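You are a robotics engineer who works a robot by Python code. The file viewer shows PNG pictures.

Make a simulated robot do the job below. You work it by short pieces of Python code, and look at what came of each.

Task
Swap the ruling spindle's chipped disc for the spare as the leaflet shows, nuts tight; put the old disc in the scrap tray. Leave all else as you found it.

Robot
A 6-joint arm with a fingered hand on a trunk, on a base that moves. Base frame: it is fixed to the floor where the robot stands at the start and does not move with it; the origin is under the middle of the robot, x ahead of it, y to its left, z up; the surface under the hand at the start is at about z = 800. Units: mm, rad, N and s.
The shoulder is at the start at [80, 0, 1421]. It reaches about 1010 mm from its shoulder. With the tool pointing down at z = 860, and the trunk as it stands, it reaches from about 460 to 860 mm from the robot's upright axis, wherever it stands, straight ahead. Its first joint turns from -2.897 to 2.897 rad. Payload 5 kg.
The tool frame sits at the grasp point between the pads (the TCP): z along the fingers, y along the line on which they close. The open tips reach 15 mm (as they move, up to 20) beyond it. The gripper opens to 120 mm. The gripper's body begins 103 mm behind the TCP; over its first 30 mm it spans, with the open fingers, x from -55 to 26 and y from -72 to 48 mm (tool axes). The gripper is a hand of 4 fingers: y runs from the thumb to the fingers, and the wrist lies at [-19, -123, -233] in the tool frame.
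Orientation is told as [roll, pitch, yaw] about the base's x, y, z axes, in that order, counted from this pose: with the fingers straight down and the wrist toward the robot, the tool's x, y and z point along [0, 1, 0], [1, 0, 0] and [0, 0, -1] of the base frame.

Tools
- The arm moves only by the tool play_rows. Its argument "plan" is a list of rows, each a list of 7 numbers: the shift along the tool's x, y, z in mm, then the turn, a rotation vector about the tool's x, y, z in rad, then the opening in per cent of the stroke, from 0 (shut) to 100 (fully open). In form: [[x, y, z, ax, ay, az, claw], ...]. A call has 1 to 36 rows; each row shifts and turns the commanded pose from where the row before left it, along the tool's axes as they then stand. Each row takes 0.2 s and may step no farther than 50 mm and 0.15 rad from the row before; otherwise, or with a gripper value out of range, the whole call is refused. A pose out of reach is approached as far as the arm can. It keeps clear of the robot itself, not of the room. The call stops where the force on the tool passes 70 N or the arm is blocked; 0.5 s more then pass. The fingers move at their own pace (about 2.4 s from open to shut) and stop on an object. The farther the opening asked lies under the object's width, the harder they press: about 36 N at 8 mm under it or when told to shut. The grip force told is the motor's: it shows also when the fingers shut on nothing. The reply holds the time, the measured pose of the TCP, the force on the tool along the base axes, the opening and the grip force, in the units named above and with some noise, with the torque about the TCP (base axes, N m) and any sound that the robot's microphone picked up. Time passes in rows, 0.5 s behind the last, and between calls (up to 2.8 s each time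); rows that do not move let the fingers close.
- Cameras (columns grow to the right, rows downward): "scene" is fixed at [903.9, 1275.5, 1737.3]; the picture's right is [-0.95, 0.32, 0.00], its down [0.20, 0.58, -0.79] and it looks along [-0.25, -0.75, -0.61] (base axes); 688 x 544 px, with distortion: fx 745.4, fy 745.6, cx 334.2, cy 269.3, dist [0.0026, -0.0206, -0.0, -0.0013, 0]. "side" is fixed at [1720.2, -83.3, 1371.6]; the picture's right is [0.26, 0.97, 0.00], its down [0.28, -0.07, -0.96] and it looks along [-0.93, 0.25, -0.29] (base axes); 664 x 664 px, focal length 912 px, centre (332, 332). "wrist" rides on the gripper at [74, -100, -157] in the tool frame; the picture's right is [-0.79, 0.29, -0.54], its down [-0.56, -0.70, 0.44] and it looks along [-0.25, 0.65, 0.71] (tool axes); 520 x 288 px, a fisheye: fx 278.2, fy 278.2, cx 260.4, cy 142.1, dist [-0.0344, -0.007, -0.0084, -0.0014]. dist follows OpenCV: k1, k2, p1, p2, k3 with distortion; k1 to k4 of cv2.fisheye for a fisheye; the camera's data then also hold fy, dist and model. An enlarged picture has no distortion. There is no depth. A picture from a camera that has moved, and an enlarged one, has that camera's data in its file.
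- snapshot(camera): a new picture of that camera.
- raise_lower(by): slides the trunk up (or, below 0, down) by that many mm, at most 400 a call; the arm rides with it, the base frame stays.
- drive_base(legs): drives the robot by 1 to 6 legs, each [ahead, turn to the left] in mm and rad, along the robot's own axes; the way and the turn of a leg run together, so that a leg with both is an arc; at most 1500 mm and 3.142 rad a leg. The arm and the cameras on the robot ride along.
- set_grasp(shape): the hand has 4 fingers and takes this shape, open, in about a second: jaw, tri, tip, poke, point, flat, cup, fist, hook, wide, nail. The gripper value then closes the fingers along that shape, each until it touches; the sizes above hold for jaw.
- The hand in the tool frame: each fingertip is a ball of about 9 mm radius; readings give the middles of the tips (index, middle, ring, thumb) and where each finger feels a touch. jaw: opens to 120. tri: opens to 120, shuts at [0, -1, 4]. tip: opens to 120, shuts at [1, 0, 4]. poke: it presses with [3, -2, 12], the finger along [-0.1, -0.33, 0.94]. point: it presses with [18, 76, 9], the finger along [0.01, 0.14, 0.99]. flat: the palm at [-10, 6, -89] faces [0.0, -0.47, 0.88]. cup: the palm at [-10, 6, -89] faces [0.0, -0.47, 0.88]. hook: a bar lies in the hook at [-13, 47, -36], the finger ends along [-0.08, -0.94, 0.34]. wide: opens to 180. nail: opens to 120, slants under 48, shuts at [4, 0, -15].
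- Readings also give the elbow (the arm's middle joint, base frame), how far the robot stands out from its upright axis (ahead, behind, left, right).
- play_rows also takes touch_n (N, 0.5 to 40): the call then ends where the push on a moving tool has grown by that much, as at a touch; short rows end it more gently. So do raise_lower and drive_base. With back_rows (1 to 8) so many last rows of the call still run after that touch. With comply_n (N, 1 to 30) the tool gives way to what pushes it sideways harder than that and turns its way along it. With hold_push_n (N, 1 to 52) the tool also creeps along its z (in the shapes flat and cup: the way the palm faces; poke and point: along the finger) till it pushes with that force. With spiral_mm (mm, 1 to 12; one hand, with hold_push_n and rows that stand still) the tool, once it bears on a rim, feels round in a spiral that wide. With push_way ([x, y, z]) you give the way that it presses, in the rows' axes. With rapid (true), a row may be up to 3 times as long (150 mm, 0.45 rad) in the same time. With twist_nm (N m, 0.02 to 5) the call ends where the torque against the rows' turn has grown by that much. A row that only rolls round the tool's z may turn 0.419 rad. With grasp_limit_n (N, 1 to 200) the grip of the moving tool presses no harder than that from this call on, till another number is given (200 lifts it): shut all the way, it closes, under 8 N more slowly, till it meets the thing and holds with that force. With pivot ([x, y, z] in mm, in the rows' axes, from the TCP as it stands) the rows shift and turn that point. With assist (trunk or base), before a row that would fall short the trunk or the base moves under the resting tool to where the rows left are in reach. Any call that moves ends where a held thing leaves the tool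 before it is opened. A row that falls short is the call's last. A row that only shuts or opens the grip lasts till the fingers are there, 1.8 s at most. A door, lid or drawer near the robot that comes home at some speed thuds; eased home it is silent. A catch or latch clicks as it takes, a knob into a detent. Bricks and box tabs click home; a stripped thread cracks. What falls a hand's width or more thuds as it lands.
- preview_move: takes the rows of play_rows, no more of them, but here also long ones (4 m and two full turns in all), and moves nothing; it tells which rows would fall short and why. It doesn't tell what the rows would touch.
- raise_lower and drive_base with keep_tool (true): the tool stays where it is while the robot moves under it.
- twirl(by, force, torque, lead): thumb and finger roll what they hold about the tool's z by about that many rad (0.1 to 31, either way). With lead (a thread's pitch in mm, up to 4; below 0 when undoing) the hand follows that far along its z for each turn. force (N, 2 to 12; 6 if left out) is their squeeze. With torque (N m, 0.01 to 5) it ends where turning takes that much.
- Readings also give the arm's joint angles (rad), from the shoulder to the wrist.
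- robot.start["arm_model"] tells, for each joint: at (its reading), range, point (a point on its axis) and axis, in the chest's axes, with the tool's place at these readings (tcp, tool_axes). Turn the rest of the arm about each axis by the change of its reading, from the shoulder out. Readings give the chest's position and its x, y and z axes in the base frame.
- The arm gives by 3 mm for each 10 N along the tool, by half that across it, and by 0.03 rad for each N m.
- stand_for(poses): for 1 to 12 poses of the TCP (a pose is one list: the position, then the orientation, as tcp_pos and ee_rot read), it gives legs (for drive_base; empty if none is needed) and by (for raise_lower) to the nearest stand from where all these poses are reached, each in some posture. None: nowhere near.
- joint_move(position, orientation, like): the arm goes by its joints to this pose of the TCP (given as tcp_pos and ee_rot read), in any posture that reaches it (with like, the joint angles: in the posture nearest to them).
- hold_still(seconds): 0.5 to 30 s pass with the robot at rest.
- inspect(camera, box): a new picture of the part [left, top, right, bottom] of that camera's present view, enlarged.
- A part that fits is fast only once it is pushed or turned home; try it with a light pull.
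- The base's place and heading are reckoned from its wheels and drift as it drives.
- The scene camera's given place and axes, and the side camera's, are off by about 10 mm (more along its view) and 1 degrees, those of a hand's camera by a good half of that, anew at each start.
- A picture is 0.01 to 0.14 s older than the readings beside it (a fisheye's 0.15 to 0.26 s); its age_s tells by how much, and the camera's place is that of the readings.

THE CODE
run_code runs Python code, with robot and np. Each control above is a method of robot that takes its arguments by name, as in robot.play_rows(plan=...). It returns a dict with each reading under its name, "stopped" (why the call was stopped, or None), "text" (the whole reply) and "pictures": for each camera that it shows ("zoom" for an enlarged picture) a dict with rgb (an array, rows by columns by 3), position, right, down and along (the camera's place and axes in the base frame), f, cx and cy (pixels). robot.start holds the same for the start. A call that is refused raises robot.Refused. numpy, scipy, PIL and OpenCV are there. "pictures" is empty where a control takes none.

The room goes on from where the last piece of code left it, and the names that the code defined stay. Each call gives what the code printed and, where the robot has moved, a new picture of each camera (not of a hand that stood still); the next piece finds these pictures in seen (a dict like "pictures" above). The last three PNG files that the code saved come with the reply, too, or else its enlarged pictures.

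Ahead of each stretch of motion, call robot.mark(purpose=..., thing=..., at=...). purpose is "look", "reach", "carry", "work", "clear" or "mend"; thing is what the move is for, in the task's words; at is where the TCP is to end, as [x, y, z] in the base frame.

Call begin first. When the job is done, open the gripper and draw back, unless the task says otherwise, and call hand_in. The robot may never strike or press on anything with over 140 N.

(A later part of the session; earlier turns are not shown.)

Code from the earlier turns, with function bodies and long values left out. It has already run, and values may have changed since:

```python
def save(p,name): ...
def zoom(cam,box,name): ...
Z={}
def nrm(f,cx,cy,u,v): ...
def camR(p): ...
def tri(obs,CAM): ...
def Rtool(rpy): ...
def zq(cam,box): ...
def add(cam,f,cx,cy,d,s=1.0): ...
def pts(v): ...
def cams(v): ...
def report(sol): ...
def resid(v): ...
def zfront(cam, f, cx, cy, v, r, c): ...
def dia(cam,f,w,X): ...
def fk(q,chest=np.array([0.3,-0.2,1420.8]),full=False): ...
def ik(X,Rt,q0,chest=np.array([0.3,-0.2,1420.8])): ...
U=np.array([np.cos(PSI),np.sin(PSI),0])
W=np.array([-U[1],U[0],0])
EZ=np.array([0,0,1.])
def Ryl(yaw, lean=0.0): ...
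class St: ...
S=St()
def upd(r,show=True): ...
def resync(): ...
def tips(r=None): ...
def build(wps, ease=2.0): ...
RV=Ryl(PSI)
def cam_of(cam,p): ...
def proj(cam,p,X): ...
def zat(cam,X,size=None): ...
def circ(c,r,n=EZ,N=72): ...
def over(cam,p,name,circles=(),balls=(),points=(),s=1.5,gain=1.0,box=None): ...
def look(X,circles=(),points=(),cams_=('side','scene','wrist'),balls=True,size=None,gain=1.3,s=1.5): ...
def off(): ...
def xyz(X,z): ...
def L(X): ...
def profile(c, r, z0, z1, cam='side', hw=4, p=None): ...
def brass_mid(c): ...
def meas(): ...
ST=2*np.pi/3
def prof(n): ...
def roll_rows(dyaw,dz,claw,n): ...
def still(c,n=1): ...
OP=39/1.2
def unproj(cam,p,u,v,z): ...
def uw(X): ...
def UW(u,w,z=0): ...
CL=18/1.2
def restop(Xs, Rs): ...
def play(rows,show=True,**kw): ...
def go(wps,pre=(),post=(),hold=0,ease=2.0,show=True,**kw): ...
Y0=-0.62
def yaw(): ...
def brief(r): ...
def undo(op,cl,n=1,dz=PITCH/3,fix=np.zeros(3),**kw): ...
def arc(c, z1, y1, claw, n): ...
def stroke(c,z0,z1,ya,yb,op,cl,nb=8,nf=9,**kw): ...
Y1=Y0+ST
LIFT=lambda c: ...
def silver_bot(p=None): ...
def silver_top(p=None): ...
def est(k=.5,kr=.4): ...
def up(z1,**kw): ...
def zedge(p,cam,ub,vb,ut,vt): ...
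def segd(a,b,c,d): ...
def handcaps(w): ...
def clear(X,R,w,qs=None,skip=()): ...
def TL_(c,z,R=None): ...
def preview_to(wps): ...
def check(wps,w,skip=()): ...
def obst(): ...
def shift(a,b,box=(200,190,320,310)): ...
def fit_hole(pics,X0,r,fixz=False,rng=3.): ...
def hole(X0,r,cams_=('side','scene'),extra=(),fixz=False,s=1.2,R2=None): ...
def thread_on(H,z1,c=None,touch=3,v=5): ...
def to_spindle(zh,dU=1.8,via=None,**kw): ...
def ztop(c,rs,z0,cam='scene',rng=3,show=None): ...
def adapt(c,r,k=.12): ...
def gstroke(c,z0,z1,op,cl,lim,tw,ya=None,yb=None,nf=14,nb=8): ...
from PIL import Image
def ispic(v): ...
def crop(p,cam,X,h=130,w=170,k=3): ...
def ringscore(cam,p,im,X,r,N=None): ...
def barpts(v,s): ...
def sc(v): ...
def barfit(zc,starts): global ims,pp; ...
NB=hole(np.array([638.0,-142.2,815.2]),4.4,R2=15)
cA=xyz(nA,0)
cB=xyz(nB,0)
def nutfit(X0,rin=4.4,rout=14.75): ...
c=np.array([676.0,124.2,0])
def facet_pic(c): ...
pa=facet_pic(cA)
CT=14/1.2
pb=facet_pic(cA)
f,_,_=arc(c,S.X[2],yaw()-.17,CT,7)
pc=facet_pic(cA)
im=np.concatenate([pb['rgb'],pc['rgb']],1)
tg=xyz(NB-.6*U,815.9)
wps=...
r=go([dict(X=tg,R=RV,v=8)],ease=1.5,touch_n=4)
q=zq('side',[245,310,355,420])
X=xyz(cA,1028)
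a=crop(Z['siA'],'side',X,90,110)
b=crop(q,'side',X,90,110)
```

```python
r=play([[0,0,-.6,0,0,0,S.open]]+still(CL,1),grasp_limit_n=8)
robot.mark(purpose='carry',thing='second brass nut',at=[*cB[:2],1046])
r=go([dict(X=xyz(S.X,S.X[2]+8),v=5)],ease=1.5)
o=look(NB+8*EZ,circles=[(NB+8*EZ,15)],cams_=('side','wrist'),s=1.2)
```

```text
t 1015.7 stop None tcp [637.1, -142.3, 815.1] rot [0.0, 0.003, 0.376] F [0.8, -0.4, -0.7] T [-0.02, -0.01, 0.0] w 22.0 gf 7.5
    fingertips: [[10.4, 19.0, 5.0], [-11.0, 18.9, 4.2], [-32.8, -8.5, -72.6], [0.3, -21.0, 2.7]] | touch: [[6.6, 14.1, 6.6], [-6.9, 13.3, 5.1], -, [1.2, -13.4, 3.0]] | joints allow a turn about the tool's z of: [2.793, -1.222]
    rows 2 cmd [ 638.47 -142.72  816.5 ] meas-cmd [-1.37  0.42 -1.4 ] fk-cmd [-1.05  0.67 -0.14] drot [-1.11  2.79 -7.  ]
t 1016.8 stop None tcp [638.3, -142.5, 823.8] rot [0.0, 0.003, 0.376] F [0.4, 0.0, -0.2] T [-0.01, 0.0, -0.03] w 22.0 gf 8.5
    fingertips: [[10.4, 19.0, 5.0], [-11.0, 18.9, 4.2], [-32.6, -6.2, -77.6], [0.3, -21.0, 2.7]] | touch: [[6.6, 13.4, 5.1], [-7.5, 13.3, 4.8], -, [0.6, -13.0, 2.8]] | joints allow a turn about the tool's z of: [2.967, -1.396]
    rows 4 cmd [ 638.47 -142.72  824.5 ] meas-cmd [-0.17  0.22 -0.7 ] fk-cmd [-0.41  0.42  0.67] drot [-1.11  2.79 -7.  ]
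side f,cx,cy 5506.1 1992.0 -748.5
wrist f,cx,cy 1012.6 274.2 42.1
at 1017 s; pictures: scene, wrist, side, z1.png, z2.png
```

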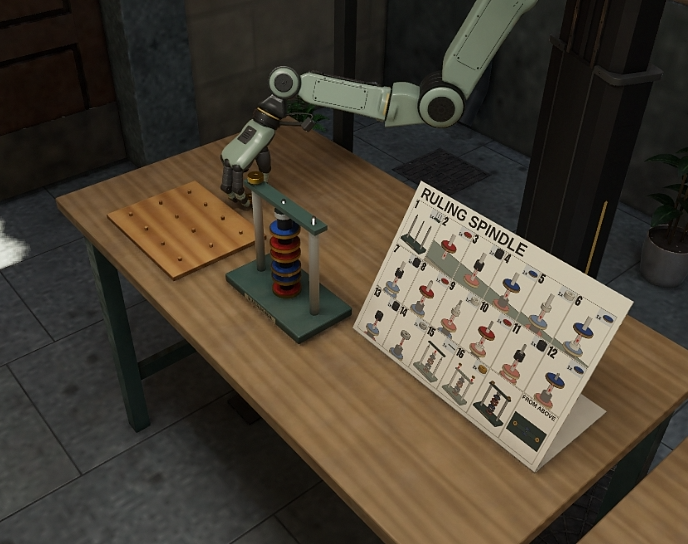

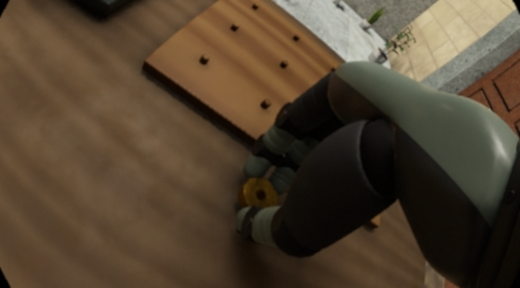

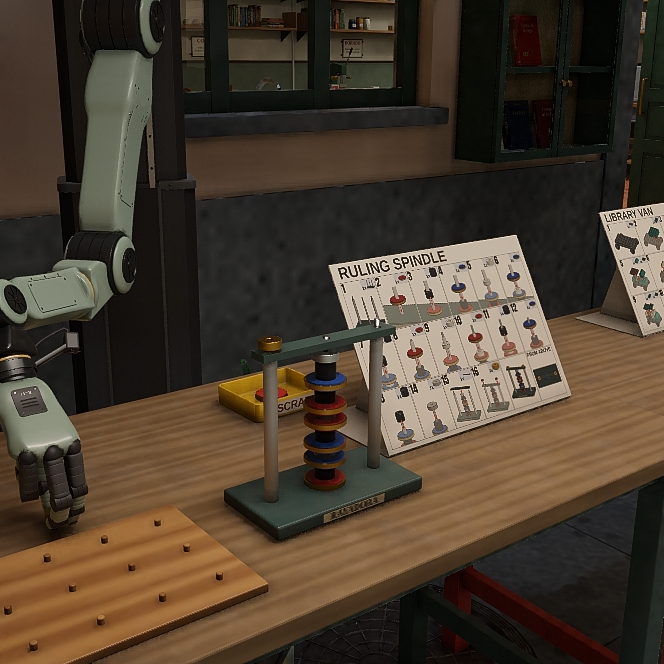

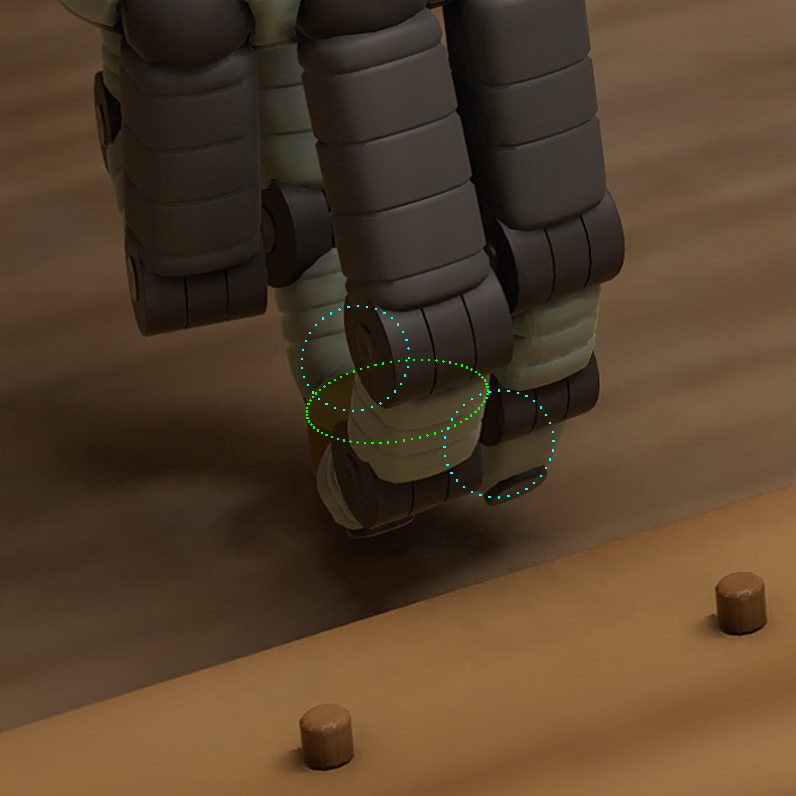

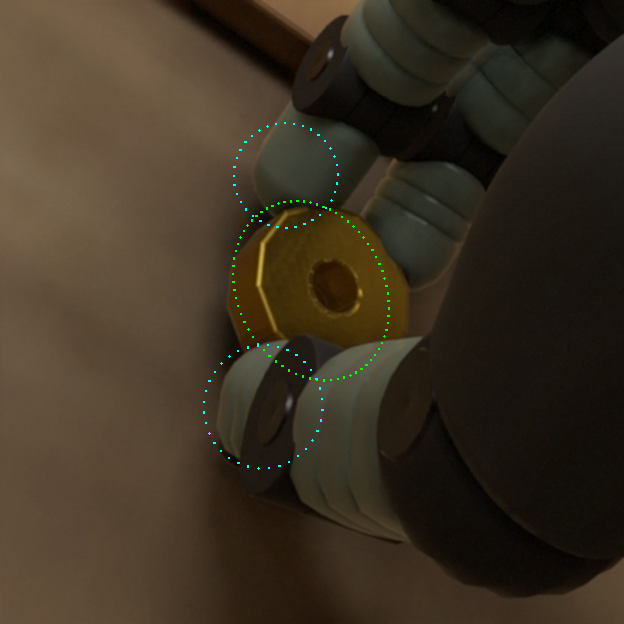

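```python
tg=cB-0.9*U+.6*W
wps=[dict(X=xyz(S.X,S.X[2]+6),b=0,v=9),dict(X=xyz(S.X,930),b=50),dict(X=UW(565,-265,1088),b=70),dict(X=xyz(tg,1084),b=20),dict(X=xyz(tg,1056.5),v=12,R=RV)]
r=go(wps); print(est())
H=nutfit(xyz(cB,S.X[2]-1.5))
```

```text
t 1021.6 stop None tcp [611.2, 281.9, 1056.2] rot [0.002, 0.0, 0.378] F [-0.2, -0.4, 0.0] T [0.02, 0.01, 0.02] w 21.6 gf 8.3
    fingertips: [[10.4, 19.0, 5.0], [-11.0, 19.3, 4.6], [-33.6, -5.4, -78.0], [0.3, -21.0, 2.7]] | touch: [[6.9, 13.0, 4.5], [-7.2, 12.7, 5.0], -, [-0.5, -12.4, 3.1]] | joints allow a turn about the tool's z of: [1.047, -1.396]
    rows 23 cmd [ 611.4   281.48 1056.5 ] meas-cmd [-0.2   0.42 -0.3 ] fk-cmd [-0.81  1.06  1.78] drot [ 1.86  0.74 -5.  ]
[-0.51  0.74  0.74]
nut [ 613.2   281.31 1055.36] from guess [ 0.74  0.06 -0.01]
at 1022 s; pictures: scene, wrist, side, z1.png, z2.png
```

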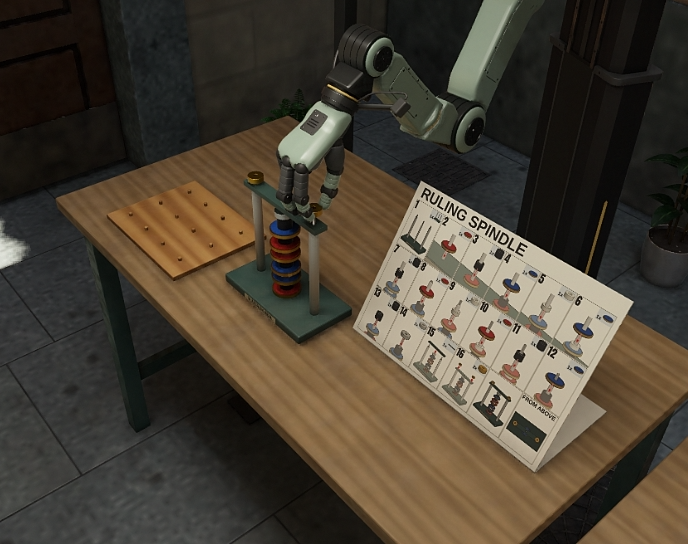

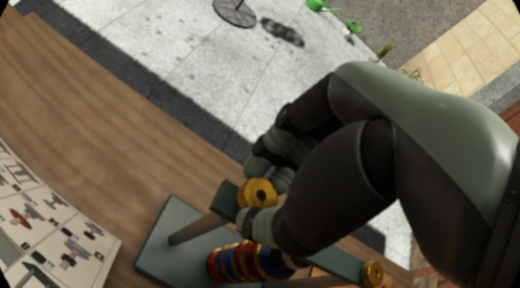

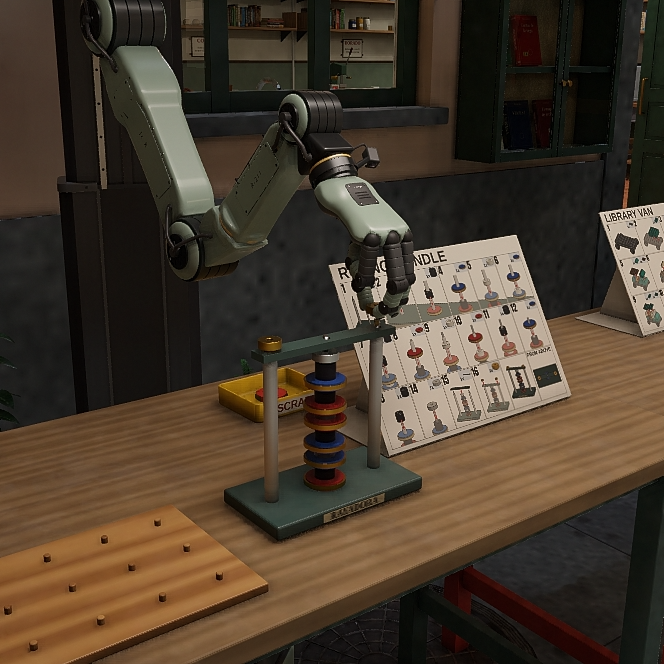

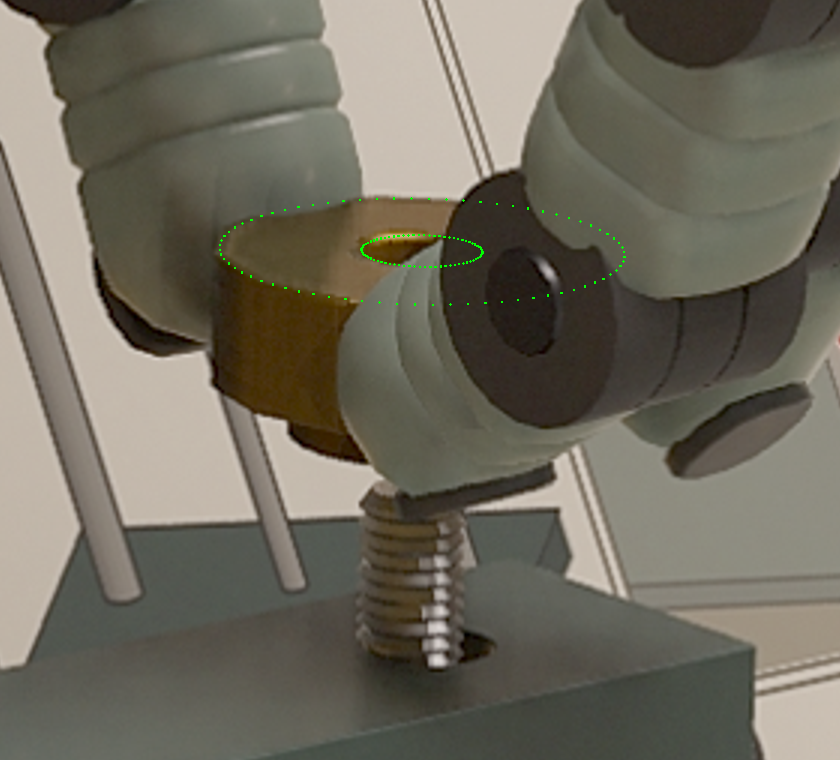

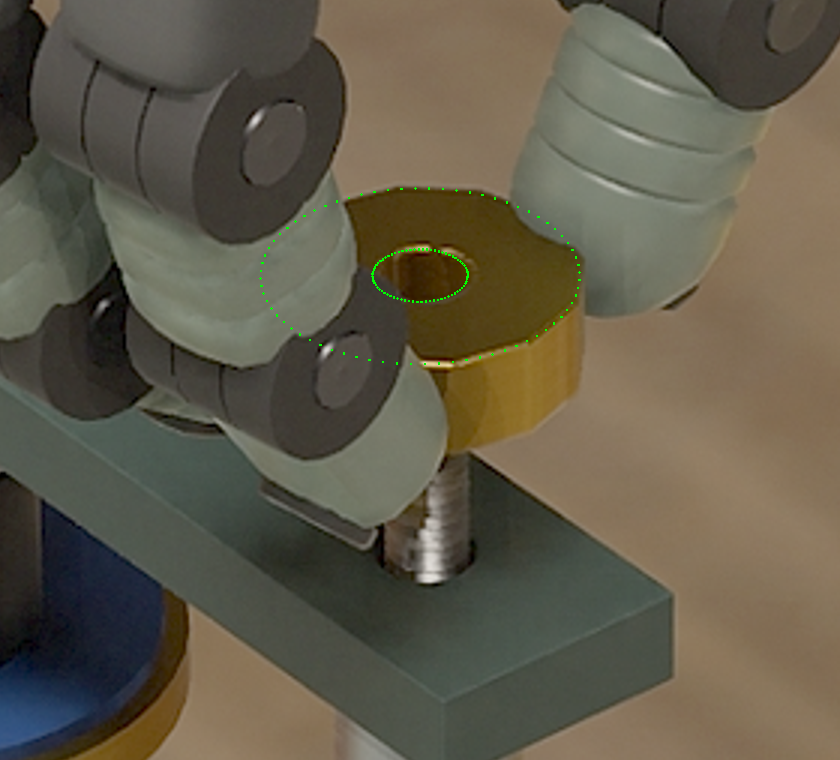

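```python
H=np.array([613.0,281.35,1055.4]); cs=np.array([612.65,281.15,0])
r=thread_on(H,1045.0,c=cs,touch=3,v=2.5)
H2=nutfit(xyz(cs,1044.6))
for y in (Y0,Y1): print(y,clear(xyz(cB,1041),Ryl(y),39))
b,_,_=arc(cs,1044.4,Y0,CL,6); X0_,R0_=S.X.copy(),S.R.copy(); _,S.X,S.R=arc(cs,1044.4,Y0,CL,6); f,_,_=arc(cs,1044,Y1,CL,8); S.X,S.R=X0_,R0_
print(robot.preview_move(plan=[[float(x) for x in w] for w in b+f])['text'])
```

```text
t 1023.0 stop None tcp [612.3, 282.5, 1045.7] rot [0.002, -0.001, 0.38] F [0.9, 1.4, 1.0] T [0.03, -0.03, -0.03] w 21.5 gf 7.7
    fingertips: [[10.4, 19.0, 5.0], [-11.0, 19.3, 4.6], [-33.6, -5.4, -78.0], [0.3, -21.0, 2.7]] | touch: [[7.0, 13.5, 4.6], [-6.7, 14.4, 4.7], -, [-0.2, -12.9, 3.6]] | joints allow a turn about the tool's z of: [1.047, -1.396]
    rows 6 cmd [ 610.8   281.65 1045.  ] meas-cmd [1.5  0.85 0.7 ] fk-cmd [-0.58  1.33  2.08] drot [ 1.49 -0.48 -1.  ]
nut [ 613.11  281.09 1044.44] from guess [ 0.46 -0.06 -0.16]
-0.62 (0.0, [(('thumb', 'studB'), 15.3), (('idx', 'studB'), 15.6), (('idx', 'postB'), 20.6), (('thumb', 'postB'), 20.9), (('mid', 'studB'), 34.7)], array([-0.68,  0.56,  0.  ,  1.68, -0.67, -1.94,  0.95]))
1.4743951023931952 (0.0, [(('thumb', 'studB'), 15.3), (('idx', 'studB'), 15.6), (('idx', 'postB'), 20.6), (('thumb', 'postB'), 20.9), (('mid', 'studB'), 34.7)], array([-0.28,  0.6 ,  0.  ,  1.59,  0.62, -1.86, -0.91]))
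every row is in reach
fingertips at the last pose, as now bent (base frame): [[603.0, 300.0, 1039.0], [625.0, 298.0, 1039.0], [645.0, 272.0, 1122.0], [611.0, 259.0, 1041.0]]
at 1023 s; pictures: scene, wrist, side, z1.png, z2.png
```

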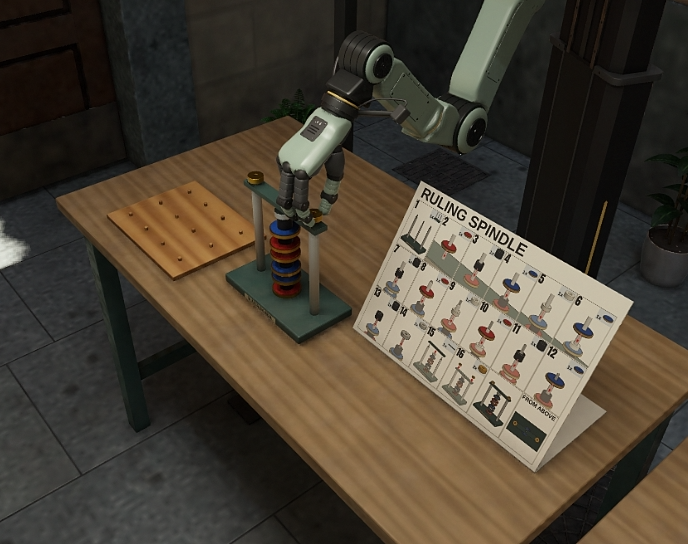

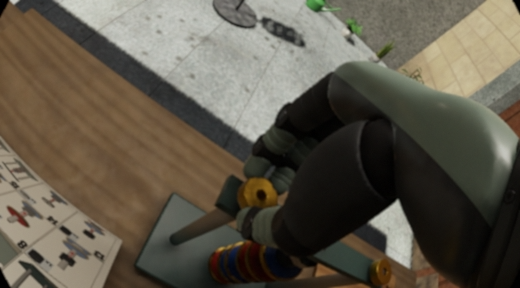

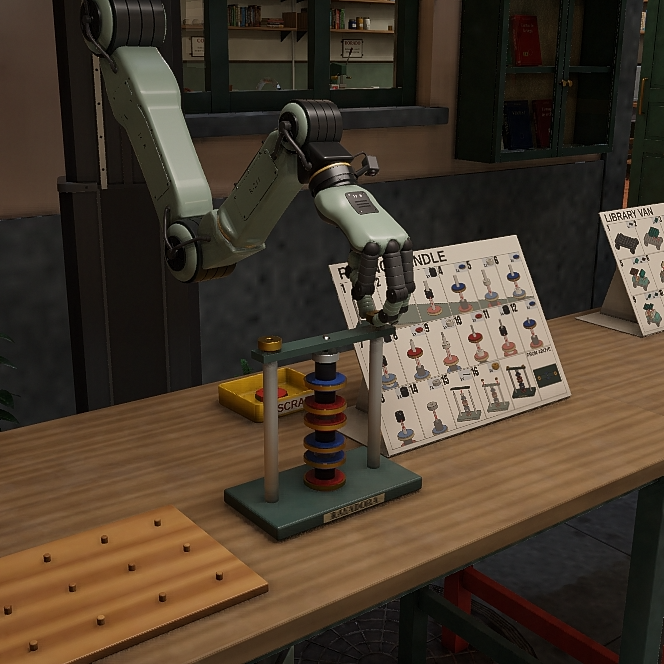

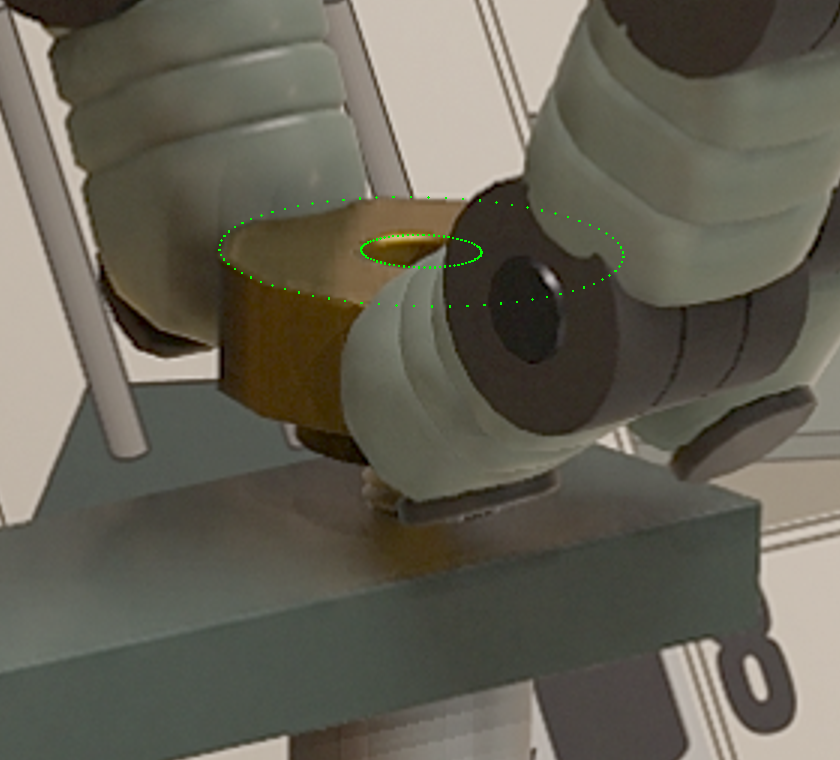

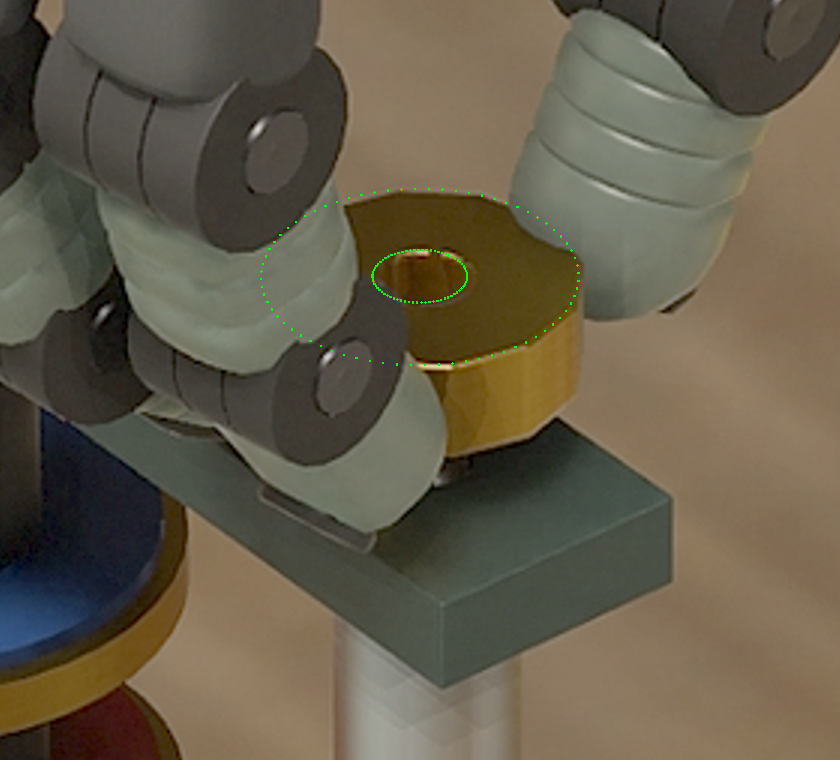

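```python
robot.mark(purpose='work',thing='second brass nut',at=[*cB[:2],1041.1])
YB0=-.52; YB1=YB0+ST
c=np.array([612.3,281.4,0])
PC=S.R.T@(xyz(c,S.X[2])-S.X); f,_,_=arc(c,1044.4,YB0,CL,6); PC=np.zeros(3)
r=play(f,show=False); print(brief(r),'top',ztop(cB,[4.5,14.7],1044,rng=2))
z=1045.0
for k in range(3):
    r=stroke(c,z,z-.42-.4,YB1,YB0,OP,CL,grasp_limit_n=8); z-=.417
    print(k,brief(r),'top',ztop(cB,[4.5,14.7],z-1.,rng=2,show='z1.png'),c)
    if r['stopped'] or np.linalg.norm(r['contact_force'])>6: break
```

```text
t 1024.7 stop None F [-0.7, -0.7, 0.8] T [-0.01, 0.0, 0.05] gf 7.9 z 1044.4 d [-0.76  0.27  0.5 ] [-0.61  0.54  1.87] touch: [[7.0, 12.9, 4.5], [-7.1, 12.6, 5.8], -, [0.4, -13.0, 2.9]] top 1044.35
0 t 1030.9 stop None F [-1.6, -0.7, 0.2] T [0.03, 0.01, 0.04] gf 8.4 z 1044.2 d [-0.2   0.1   0.22] [-0.91  1.06  2.85] touch: [[8.0, 13.4, 4.9], [-6.8, 13.3, 4.2], -, [-0.8, -14.3, 2.5]] top 1043.98 [612.3 281.4   0. ]
1 t 1037.3 stop None F [-1.2, 0.1, 0.3] T [0.02, -0.05, 0.0] gf 8.0 z 1043.8 d [-0.8   0.6  -0.26] [-0.5   1.12  2.22] touch: [[8.3, 12.0, 5.5], [-5.4, 13.6, 4.2], -, [-2.6, -14.9, 2.9]] top 1043.62 [612.3 281.4   0. ]
2 t 1043.3 stop None F [-4.6, 0.2, -0.4] T [-0.05, -0.01, 0.04] gf 8.2 z 1043.3 d [-1.2  -0.9   0.45] [-0.84 -1.22  0.99] touch: [[7.6, 12.9, 3.7], [-6.5, 12.3, 4.0], -, [-0.7, -14.3, 2.4]] top 1043.25 [612.3 281.4   0. ]
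at 1043 s; pictures: scene, wrist, side, z1.png
```

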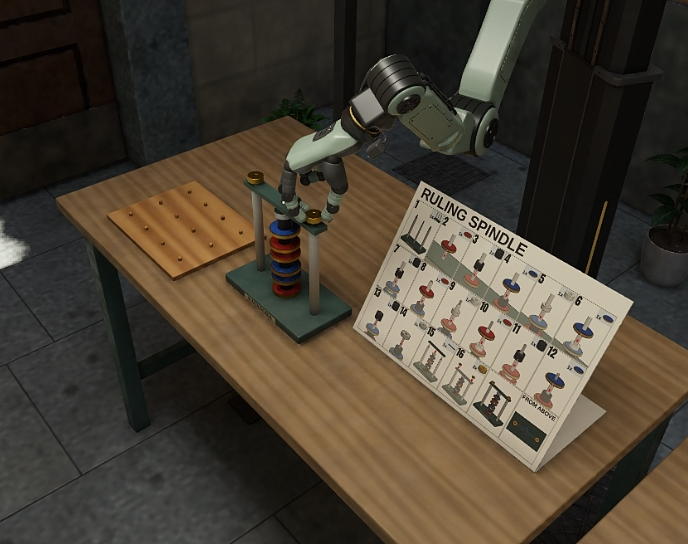

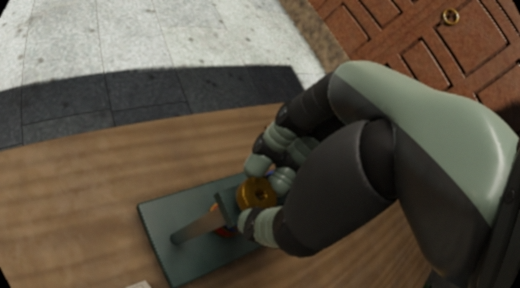

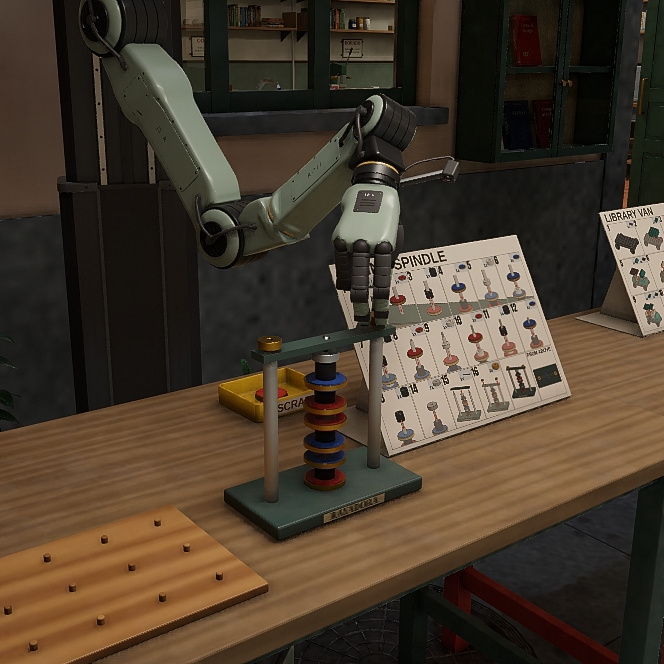

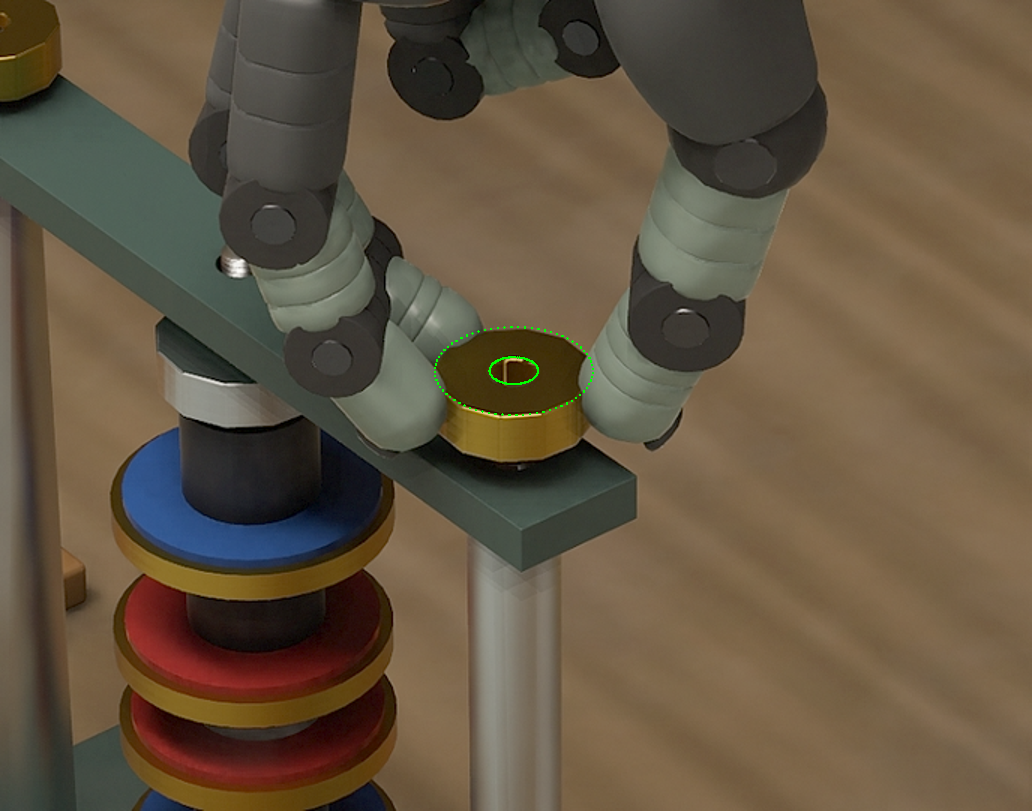

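```python
c=np.array([611.95,281.6,0])
for k in range(7):
    r=stroke(c,max(z,1041.5),max(z-.42-.15,1041.3),YB1,YB0,OP,CL,grasp_limit_n=8); z-=.417; c=adapt(c,r,.03)
    print(k,brief(r),'top',ztop(cB,[4.5,14.7],z-.5,rng=1.2,show='z1.png'),c)
    if r['stopped'] or abs(r['torque'][2])>.12 or np.linalg.norm(r['contact_force'])>6.5: break
```

```text
0 t 1050.3 stop None F [-2.6, 1.3, -0.3] T [0.0, -0.01, 0.02] gf 8.1 z 1043.2 d [-0.85  0.3   2.32] [-0.73 -0.13  0.79] touch: [[7.2, 13.1, 3.7], [-7.0, 13.7, 4.0], -, [-0.6, -13.7, 3.3]] top 1042.83 [611.9  281.67   0.  ]
1 t 1056.4 stop None F [-3.7, -0.1, 0.2] T [0.01, -0.01, 0.02] gf 7.9 z 1042.8 d [-1.    0.03 -0.96] [-1.1  -0.77  0.12] touch: [[6.9, 14.4, 3.4], [-5.2, 14.6, 3.9], -, [-1.1, -13.9, 3.2]] top 1042.46 [611.8  281.73   0.  ]
2 t 1062.6 stop None F [-3.4, -0.9, 0.6] T [-0.01, 0.01, 0.05] gf 7.7 z 1042.3 d [-0.1  -0.83  1.25] [-1.33 -1.1  -0.16] touch: [[8.2, 14.0, 3.6], [-6.7, 13.8, 3.8], -, [-2.2, -13.4, 2.7]] top 1042.1 [611.7  281.75   0.  ]
3 t 1068.6 stop None F [-0.8, -0.2, 0.0] T [-0.04, 0.0, 0.06] gf 8.3 z 1041.9 d [ 1.   -0.05 -0.33] [0.1  0.1  0.73] touch: [[8.1, 11.9, 3.9], [-8.3, 12.9, 3.7], -, [-0.4, -15.9, 3.7]] top 1041.68 [611.68 281.76   0.  ]
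4 t 1074.8 stop None F [-3.2, 0.0, -0.4] T [0.0, -0.01, 0.03] gf 8.4 z 1041.5 d [0.02 0.94 1.29] [-0.71 -0.08  1.27] touch: [[7.4, 13.5, 4.0], [-8.0, 11.6, 4.1], -, [0.6, -14.6, 2.8]] top 1041.26 [611.6  281.81   0.  ]
5 t 1080.8 stop None F [-1.3, 1.2, 0.1] T [0.01, -0.01, 0.0] gf 8.0 z 1041.3 d [ 0.9  -0.21 -1.1 ] [ 1.08 -0.62  0.81] touch: [[7.7, 13.0, 4.8], [-8.4, 12.4, 5.0], -, [0.5, -15.4, 2.7]] top 1040.85 [611.58 281.86   0.  ]
6 t 1087.1 stop None F [-2.3, 0.8, 0.4] T [0.05, 0.0, 0.02] gf 6.7 z 1041.3 d [ 0.52  0.04 -0.7 ] [-0.85 -0.29 -0.68] touch: [[6.6, 12.5, 5.0], [-7.4, 12.7, 4.0], -, [-0.6, -14.6, 3.7]] top 1040.48 [611.53 281.91   0.  ]
at 1087 s; pictures: scene, wrist, side, z1.png
```

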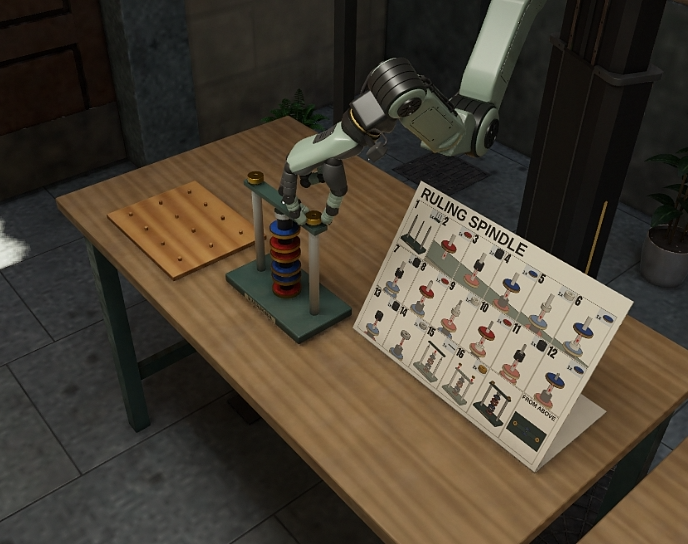

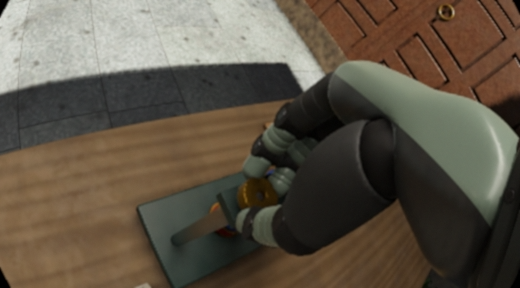

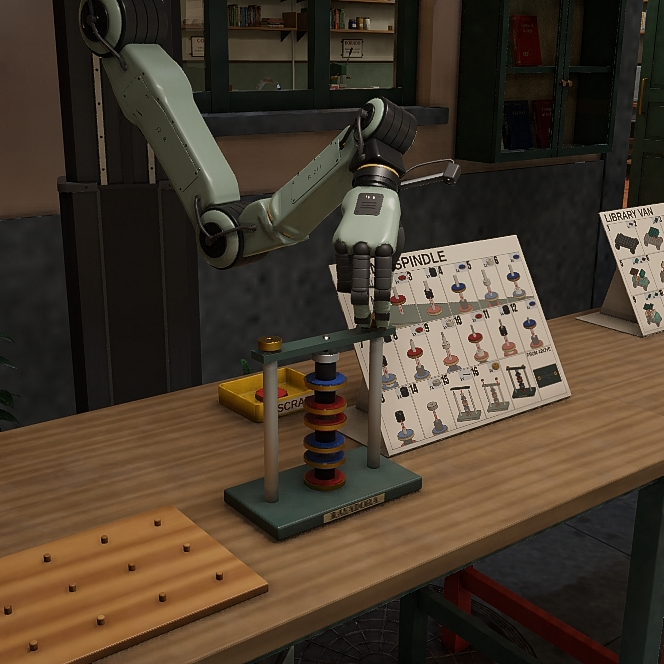

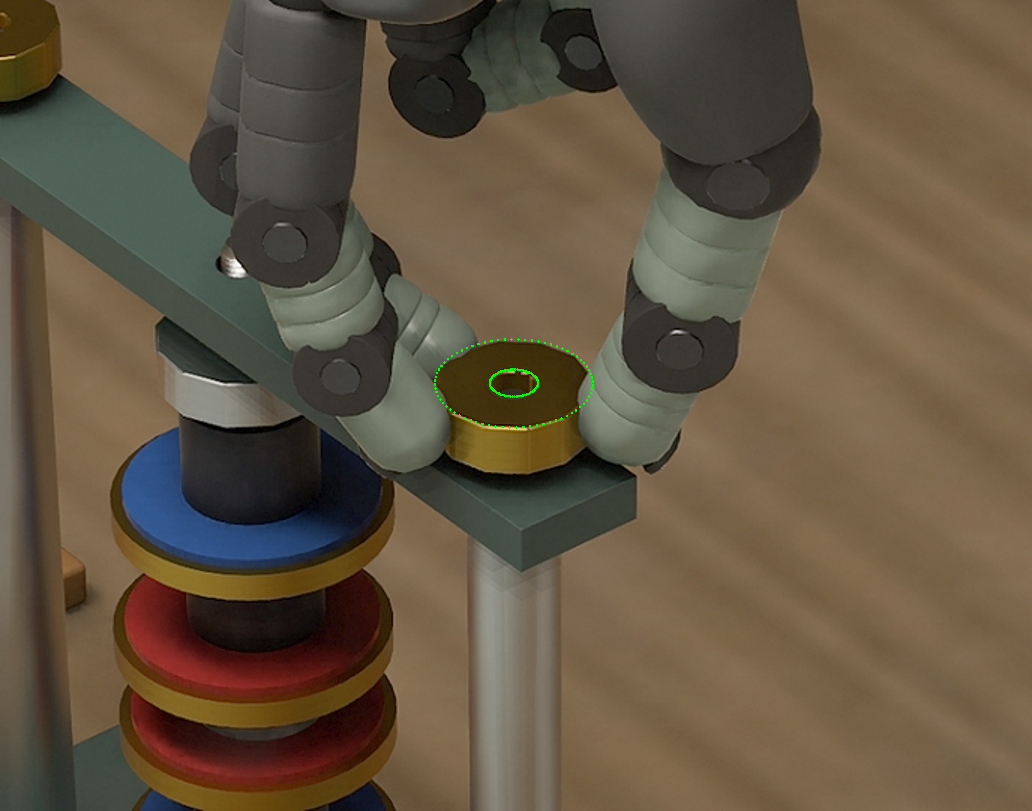

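```python
ok=True
for k in range(2):
    r=stroke(c,1041.8,1041.6,YB1,YB0,OP,CL,grasp_limit_n=8)
    print(k,brief(r),'top',ztop(cB,[4.5,14.7],1040-.4*k,rng=.6,show='z1.png'),c)
    if r['stopped'] or abs(r['torque'][2])>.12 or np.linalg.norm(r['contact_force'])>6.5: ok=False; break
if ok:
  for k in range(3):
    r0,r=gstroke(c,1041.3,1041.1,OP,CT,18,.28,ya=1.0,yb=-.15,nf=10,nb=7 if k==0 else 5)
    zt=ztop(cB,[4.5,14.7],1039.5,rng=.6,show='z1.png')
    print('  ',brief(r0)[:75]); print(brief(r),'yaw',r['ee_rot'][2],'top',zt)
    if r['stopped'] or abs(r['torque'][2])>.25 or np.linalg.norm(r['contact_force'])>7: break
```

```text
0 t 1093.1 stop None F [-3.9, -0.3, 0.1] T [-0.01, 0.02, 0.01] gf 8.2 z 1041.6 d [ 1.37 -0.91 -0.3 ] [-0.61 -0.35 -0.13] touch: [[7.0, 12.7, 4.2], [-7.7, 12.7, 3.7], -, [-1.8, -14.3, 3.1]] top 1040.1 [611.53 281.91   0.  ]
1 t 1099.3 stop None F [-3.2, 0.4, -0.2] T [0.0, 0.02, 0.04] gf 8.2 z 1041.6 d [ 1.37 -0.71 -0.3 ] [-1.07  0.21 -0.64] touch: [[7.1, 13.0, 3.9], [-5.9, 14.2, 4.0], -, [-1.9, -13.7, 2.8]] top 1039.75 [611.53 281.91   0.  ]
   t 1103.9 stop None F [-0.7, -1.7, -1.9] T [0.04, 0.01, 0.05] gf 18.1 z 1041
t 1106.2 stop None F [-2.7, -0.3, -2.5] T [-0.02, 0.01, 0.05] gf 17.3 z 1041.1 d [ 0.67 -0.81 -0.6 ] [ 0.22 -0.79 -0.74] touch: [[8.1, 13.1, 3.7], [-8.5, 12.0, 4.2], -, [1.2, -13.8, 3.5]] yaw -0.152 top 1039.45
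   t 1111.5 stop None F [-1.2, -0.2, 3.5] T [0.04, 0.02, 0.03] gf 18.0 z 1041.
t 1114.1 stop None F [0.4, 3.8, 1.0] T [-0.02, 0.02, 0.27] gf 18.4 z 1041.1 d [-0.13  0.49  0.3 ] [0.55 2.3  1.79] touch: [[7.6, 11.9, 3.7], [-8.3, 12.6, 4.5], -, [-2.3, -14.4, 3.5]] yaw -0.143 top 1039.3
at 1114 s; pictures: scene, wrist, side, z1.png
```

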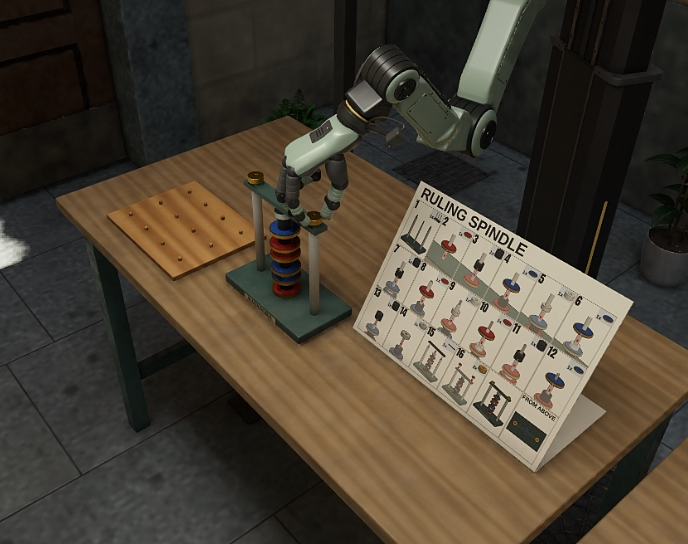

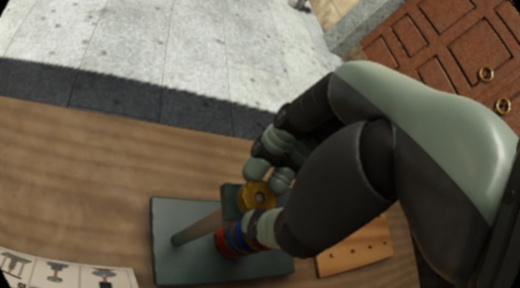

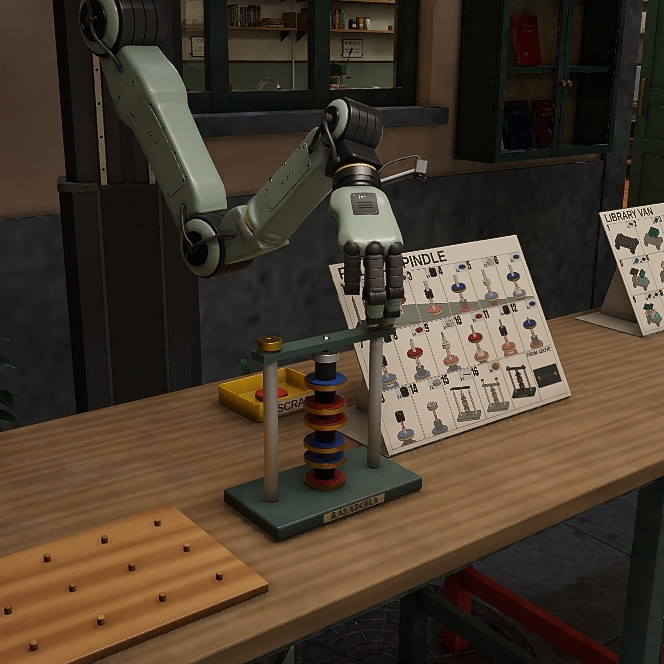

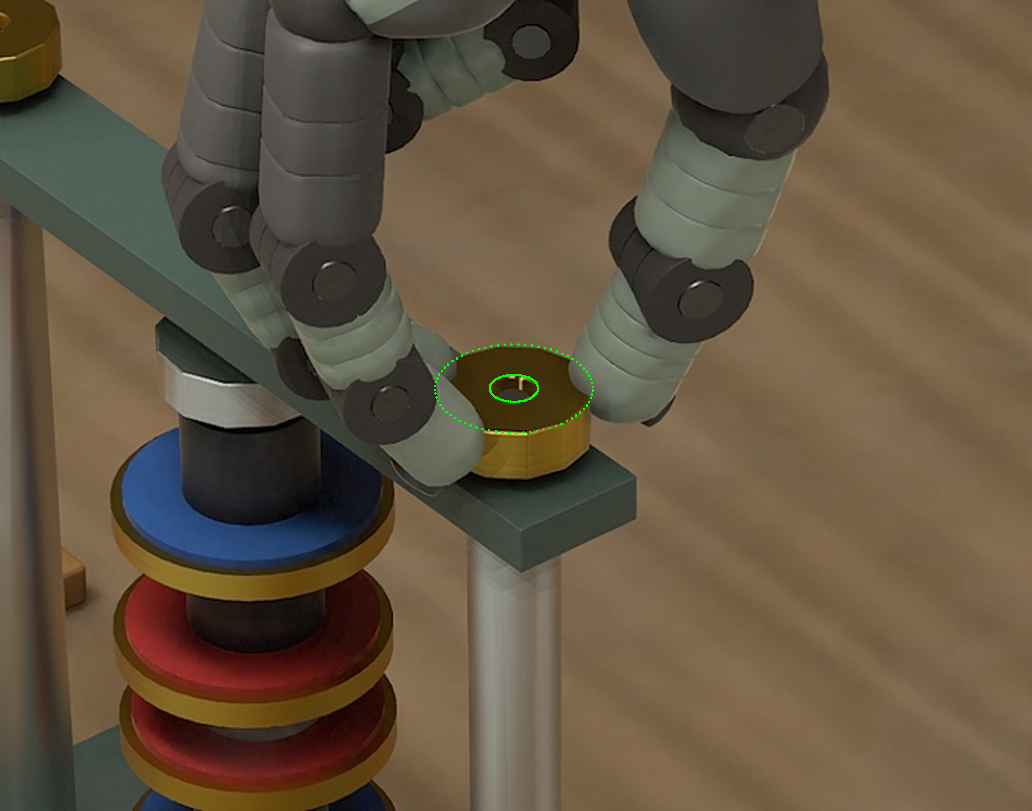

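```python
pa=facet_pic(cB)
f,_,_=arc(c,1041.2,yaw()-.26,CT,10)
r=play(f,show=False,twist_nm=.2,grasp_limit_n=24); print(brief(r),r['ee_rot'])
pb=facet_pic(cB)
im=np.concatenate([pa['rgb'],pb['rgb']],1); Image.fromarray(np.clip(im*1.5,0,255).astype('uint8')).save('z1.png')
```

```text
t 1117.3 stop None F [-0.6, 5.2, 0.9] T [0.04, 0.0, 0.51] gf 23.6 z 1041.2 d [0.07 0.89 0.1 ] [0.59 2.22 1.08] touch: [[6.7, 12.4, 4.4], [-9.2, 13.4, 3.7], -, [0.1, -14.0, 3.0]] [0.007, -0.003, -0.396]
at 1117 s; pictures: scene, wrist, side, z1.png
```

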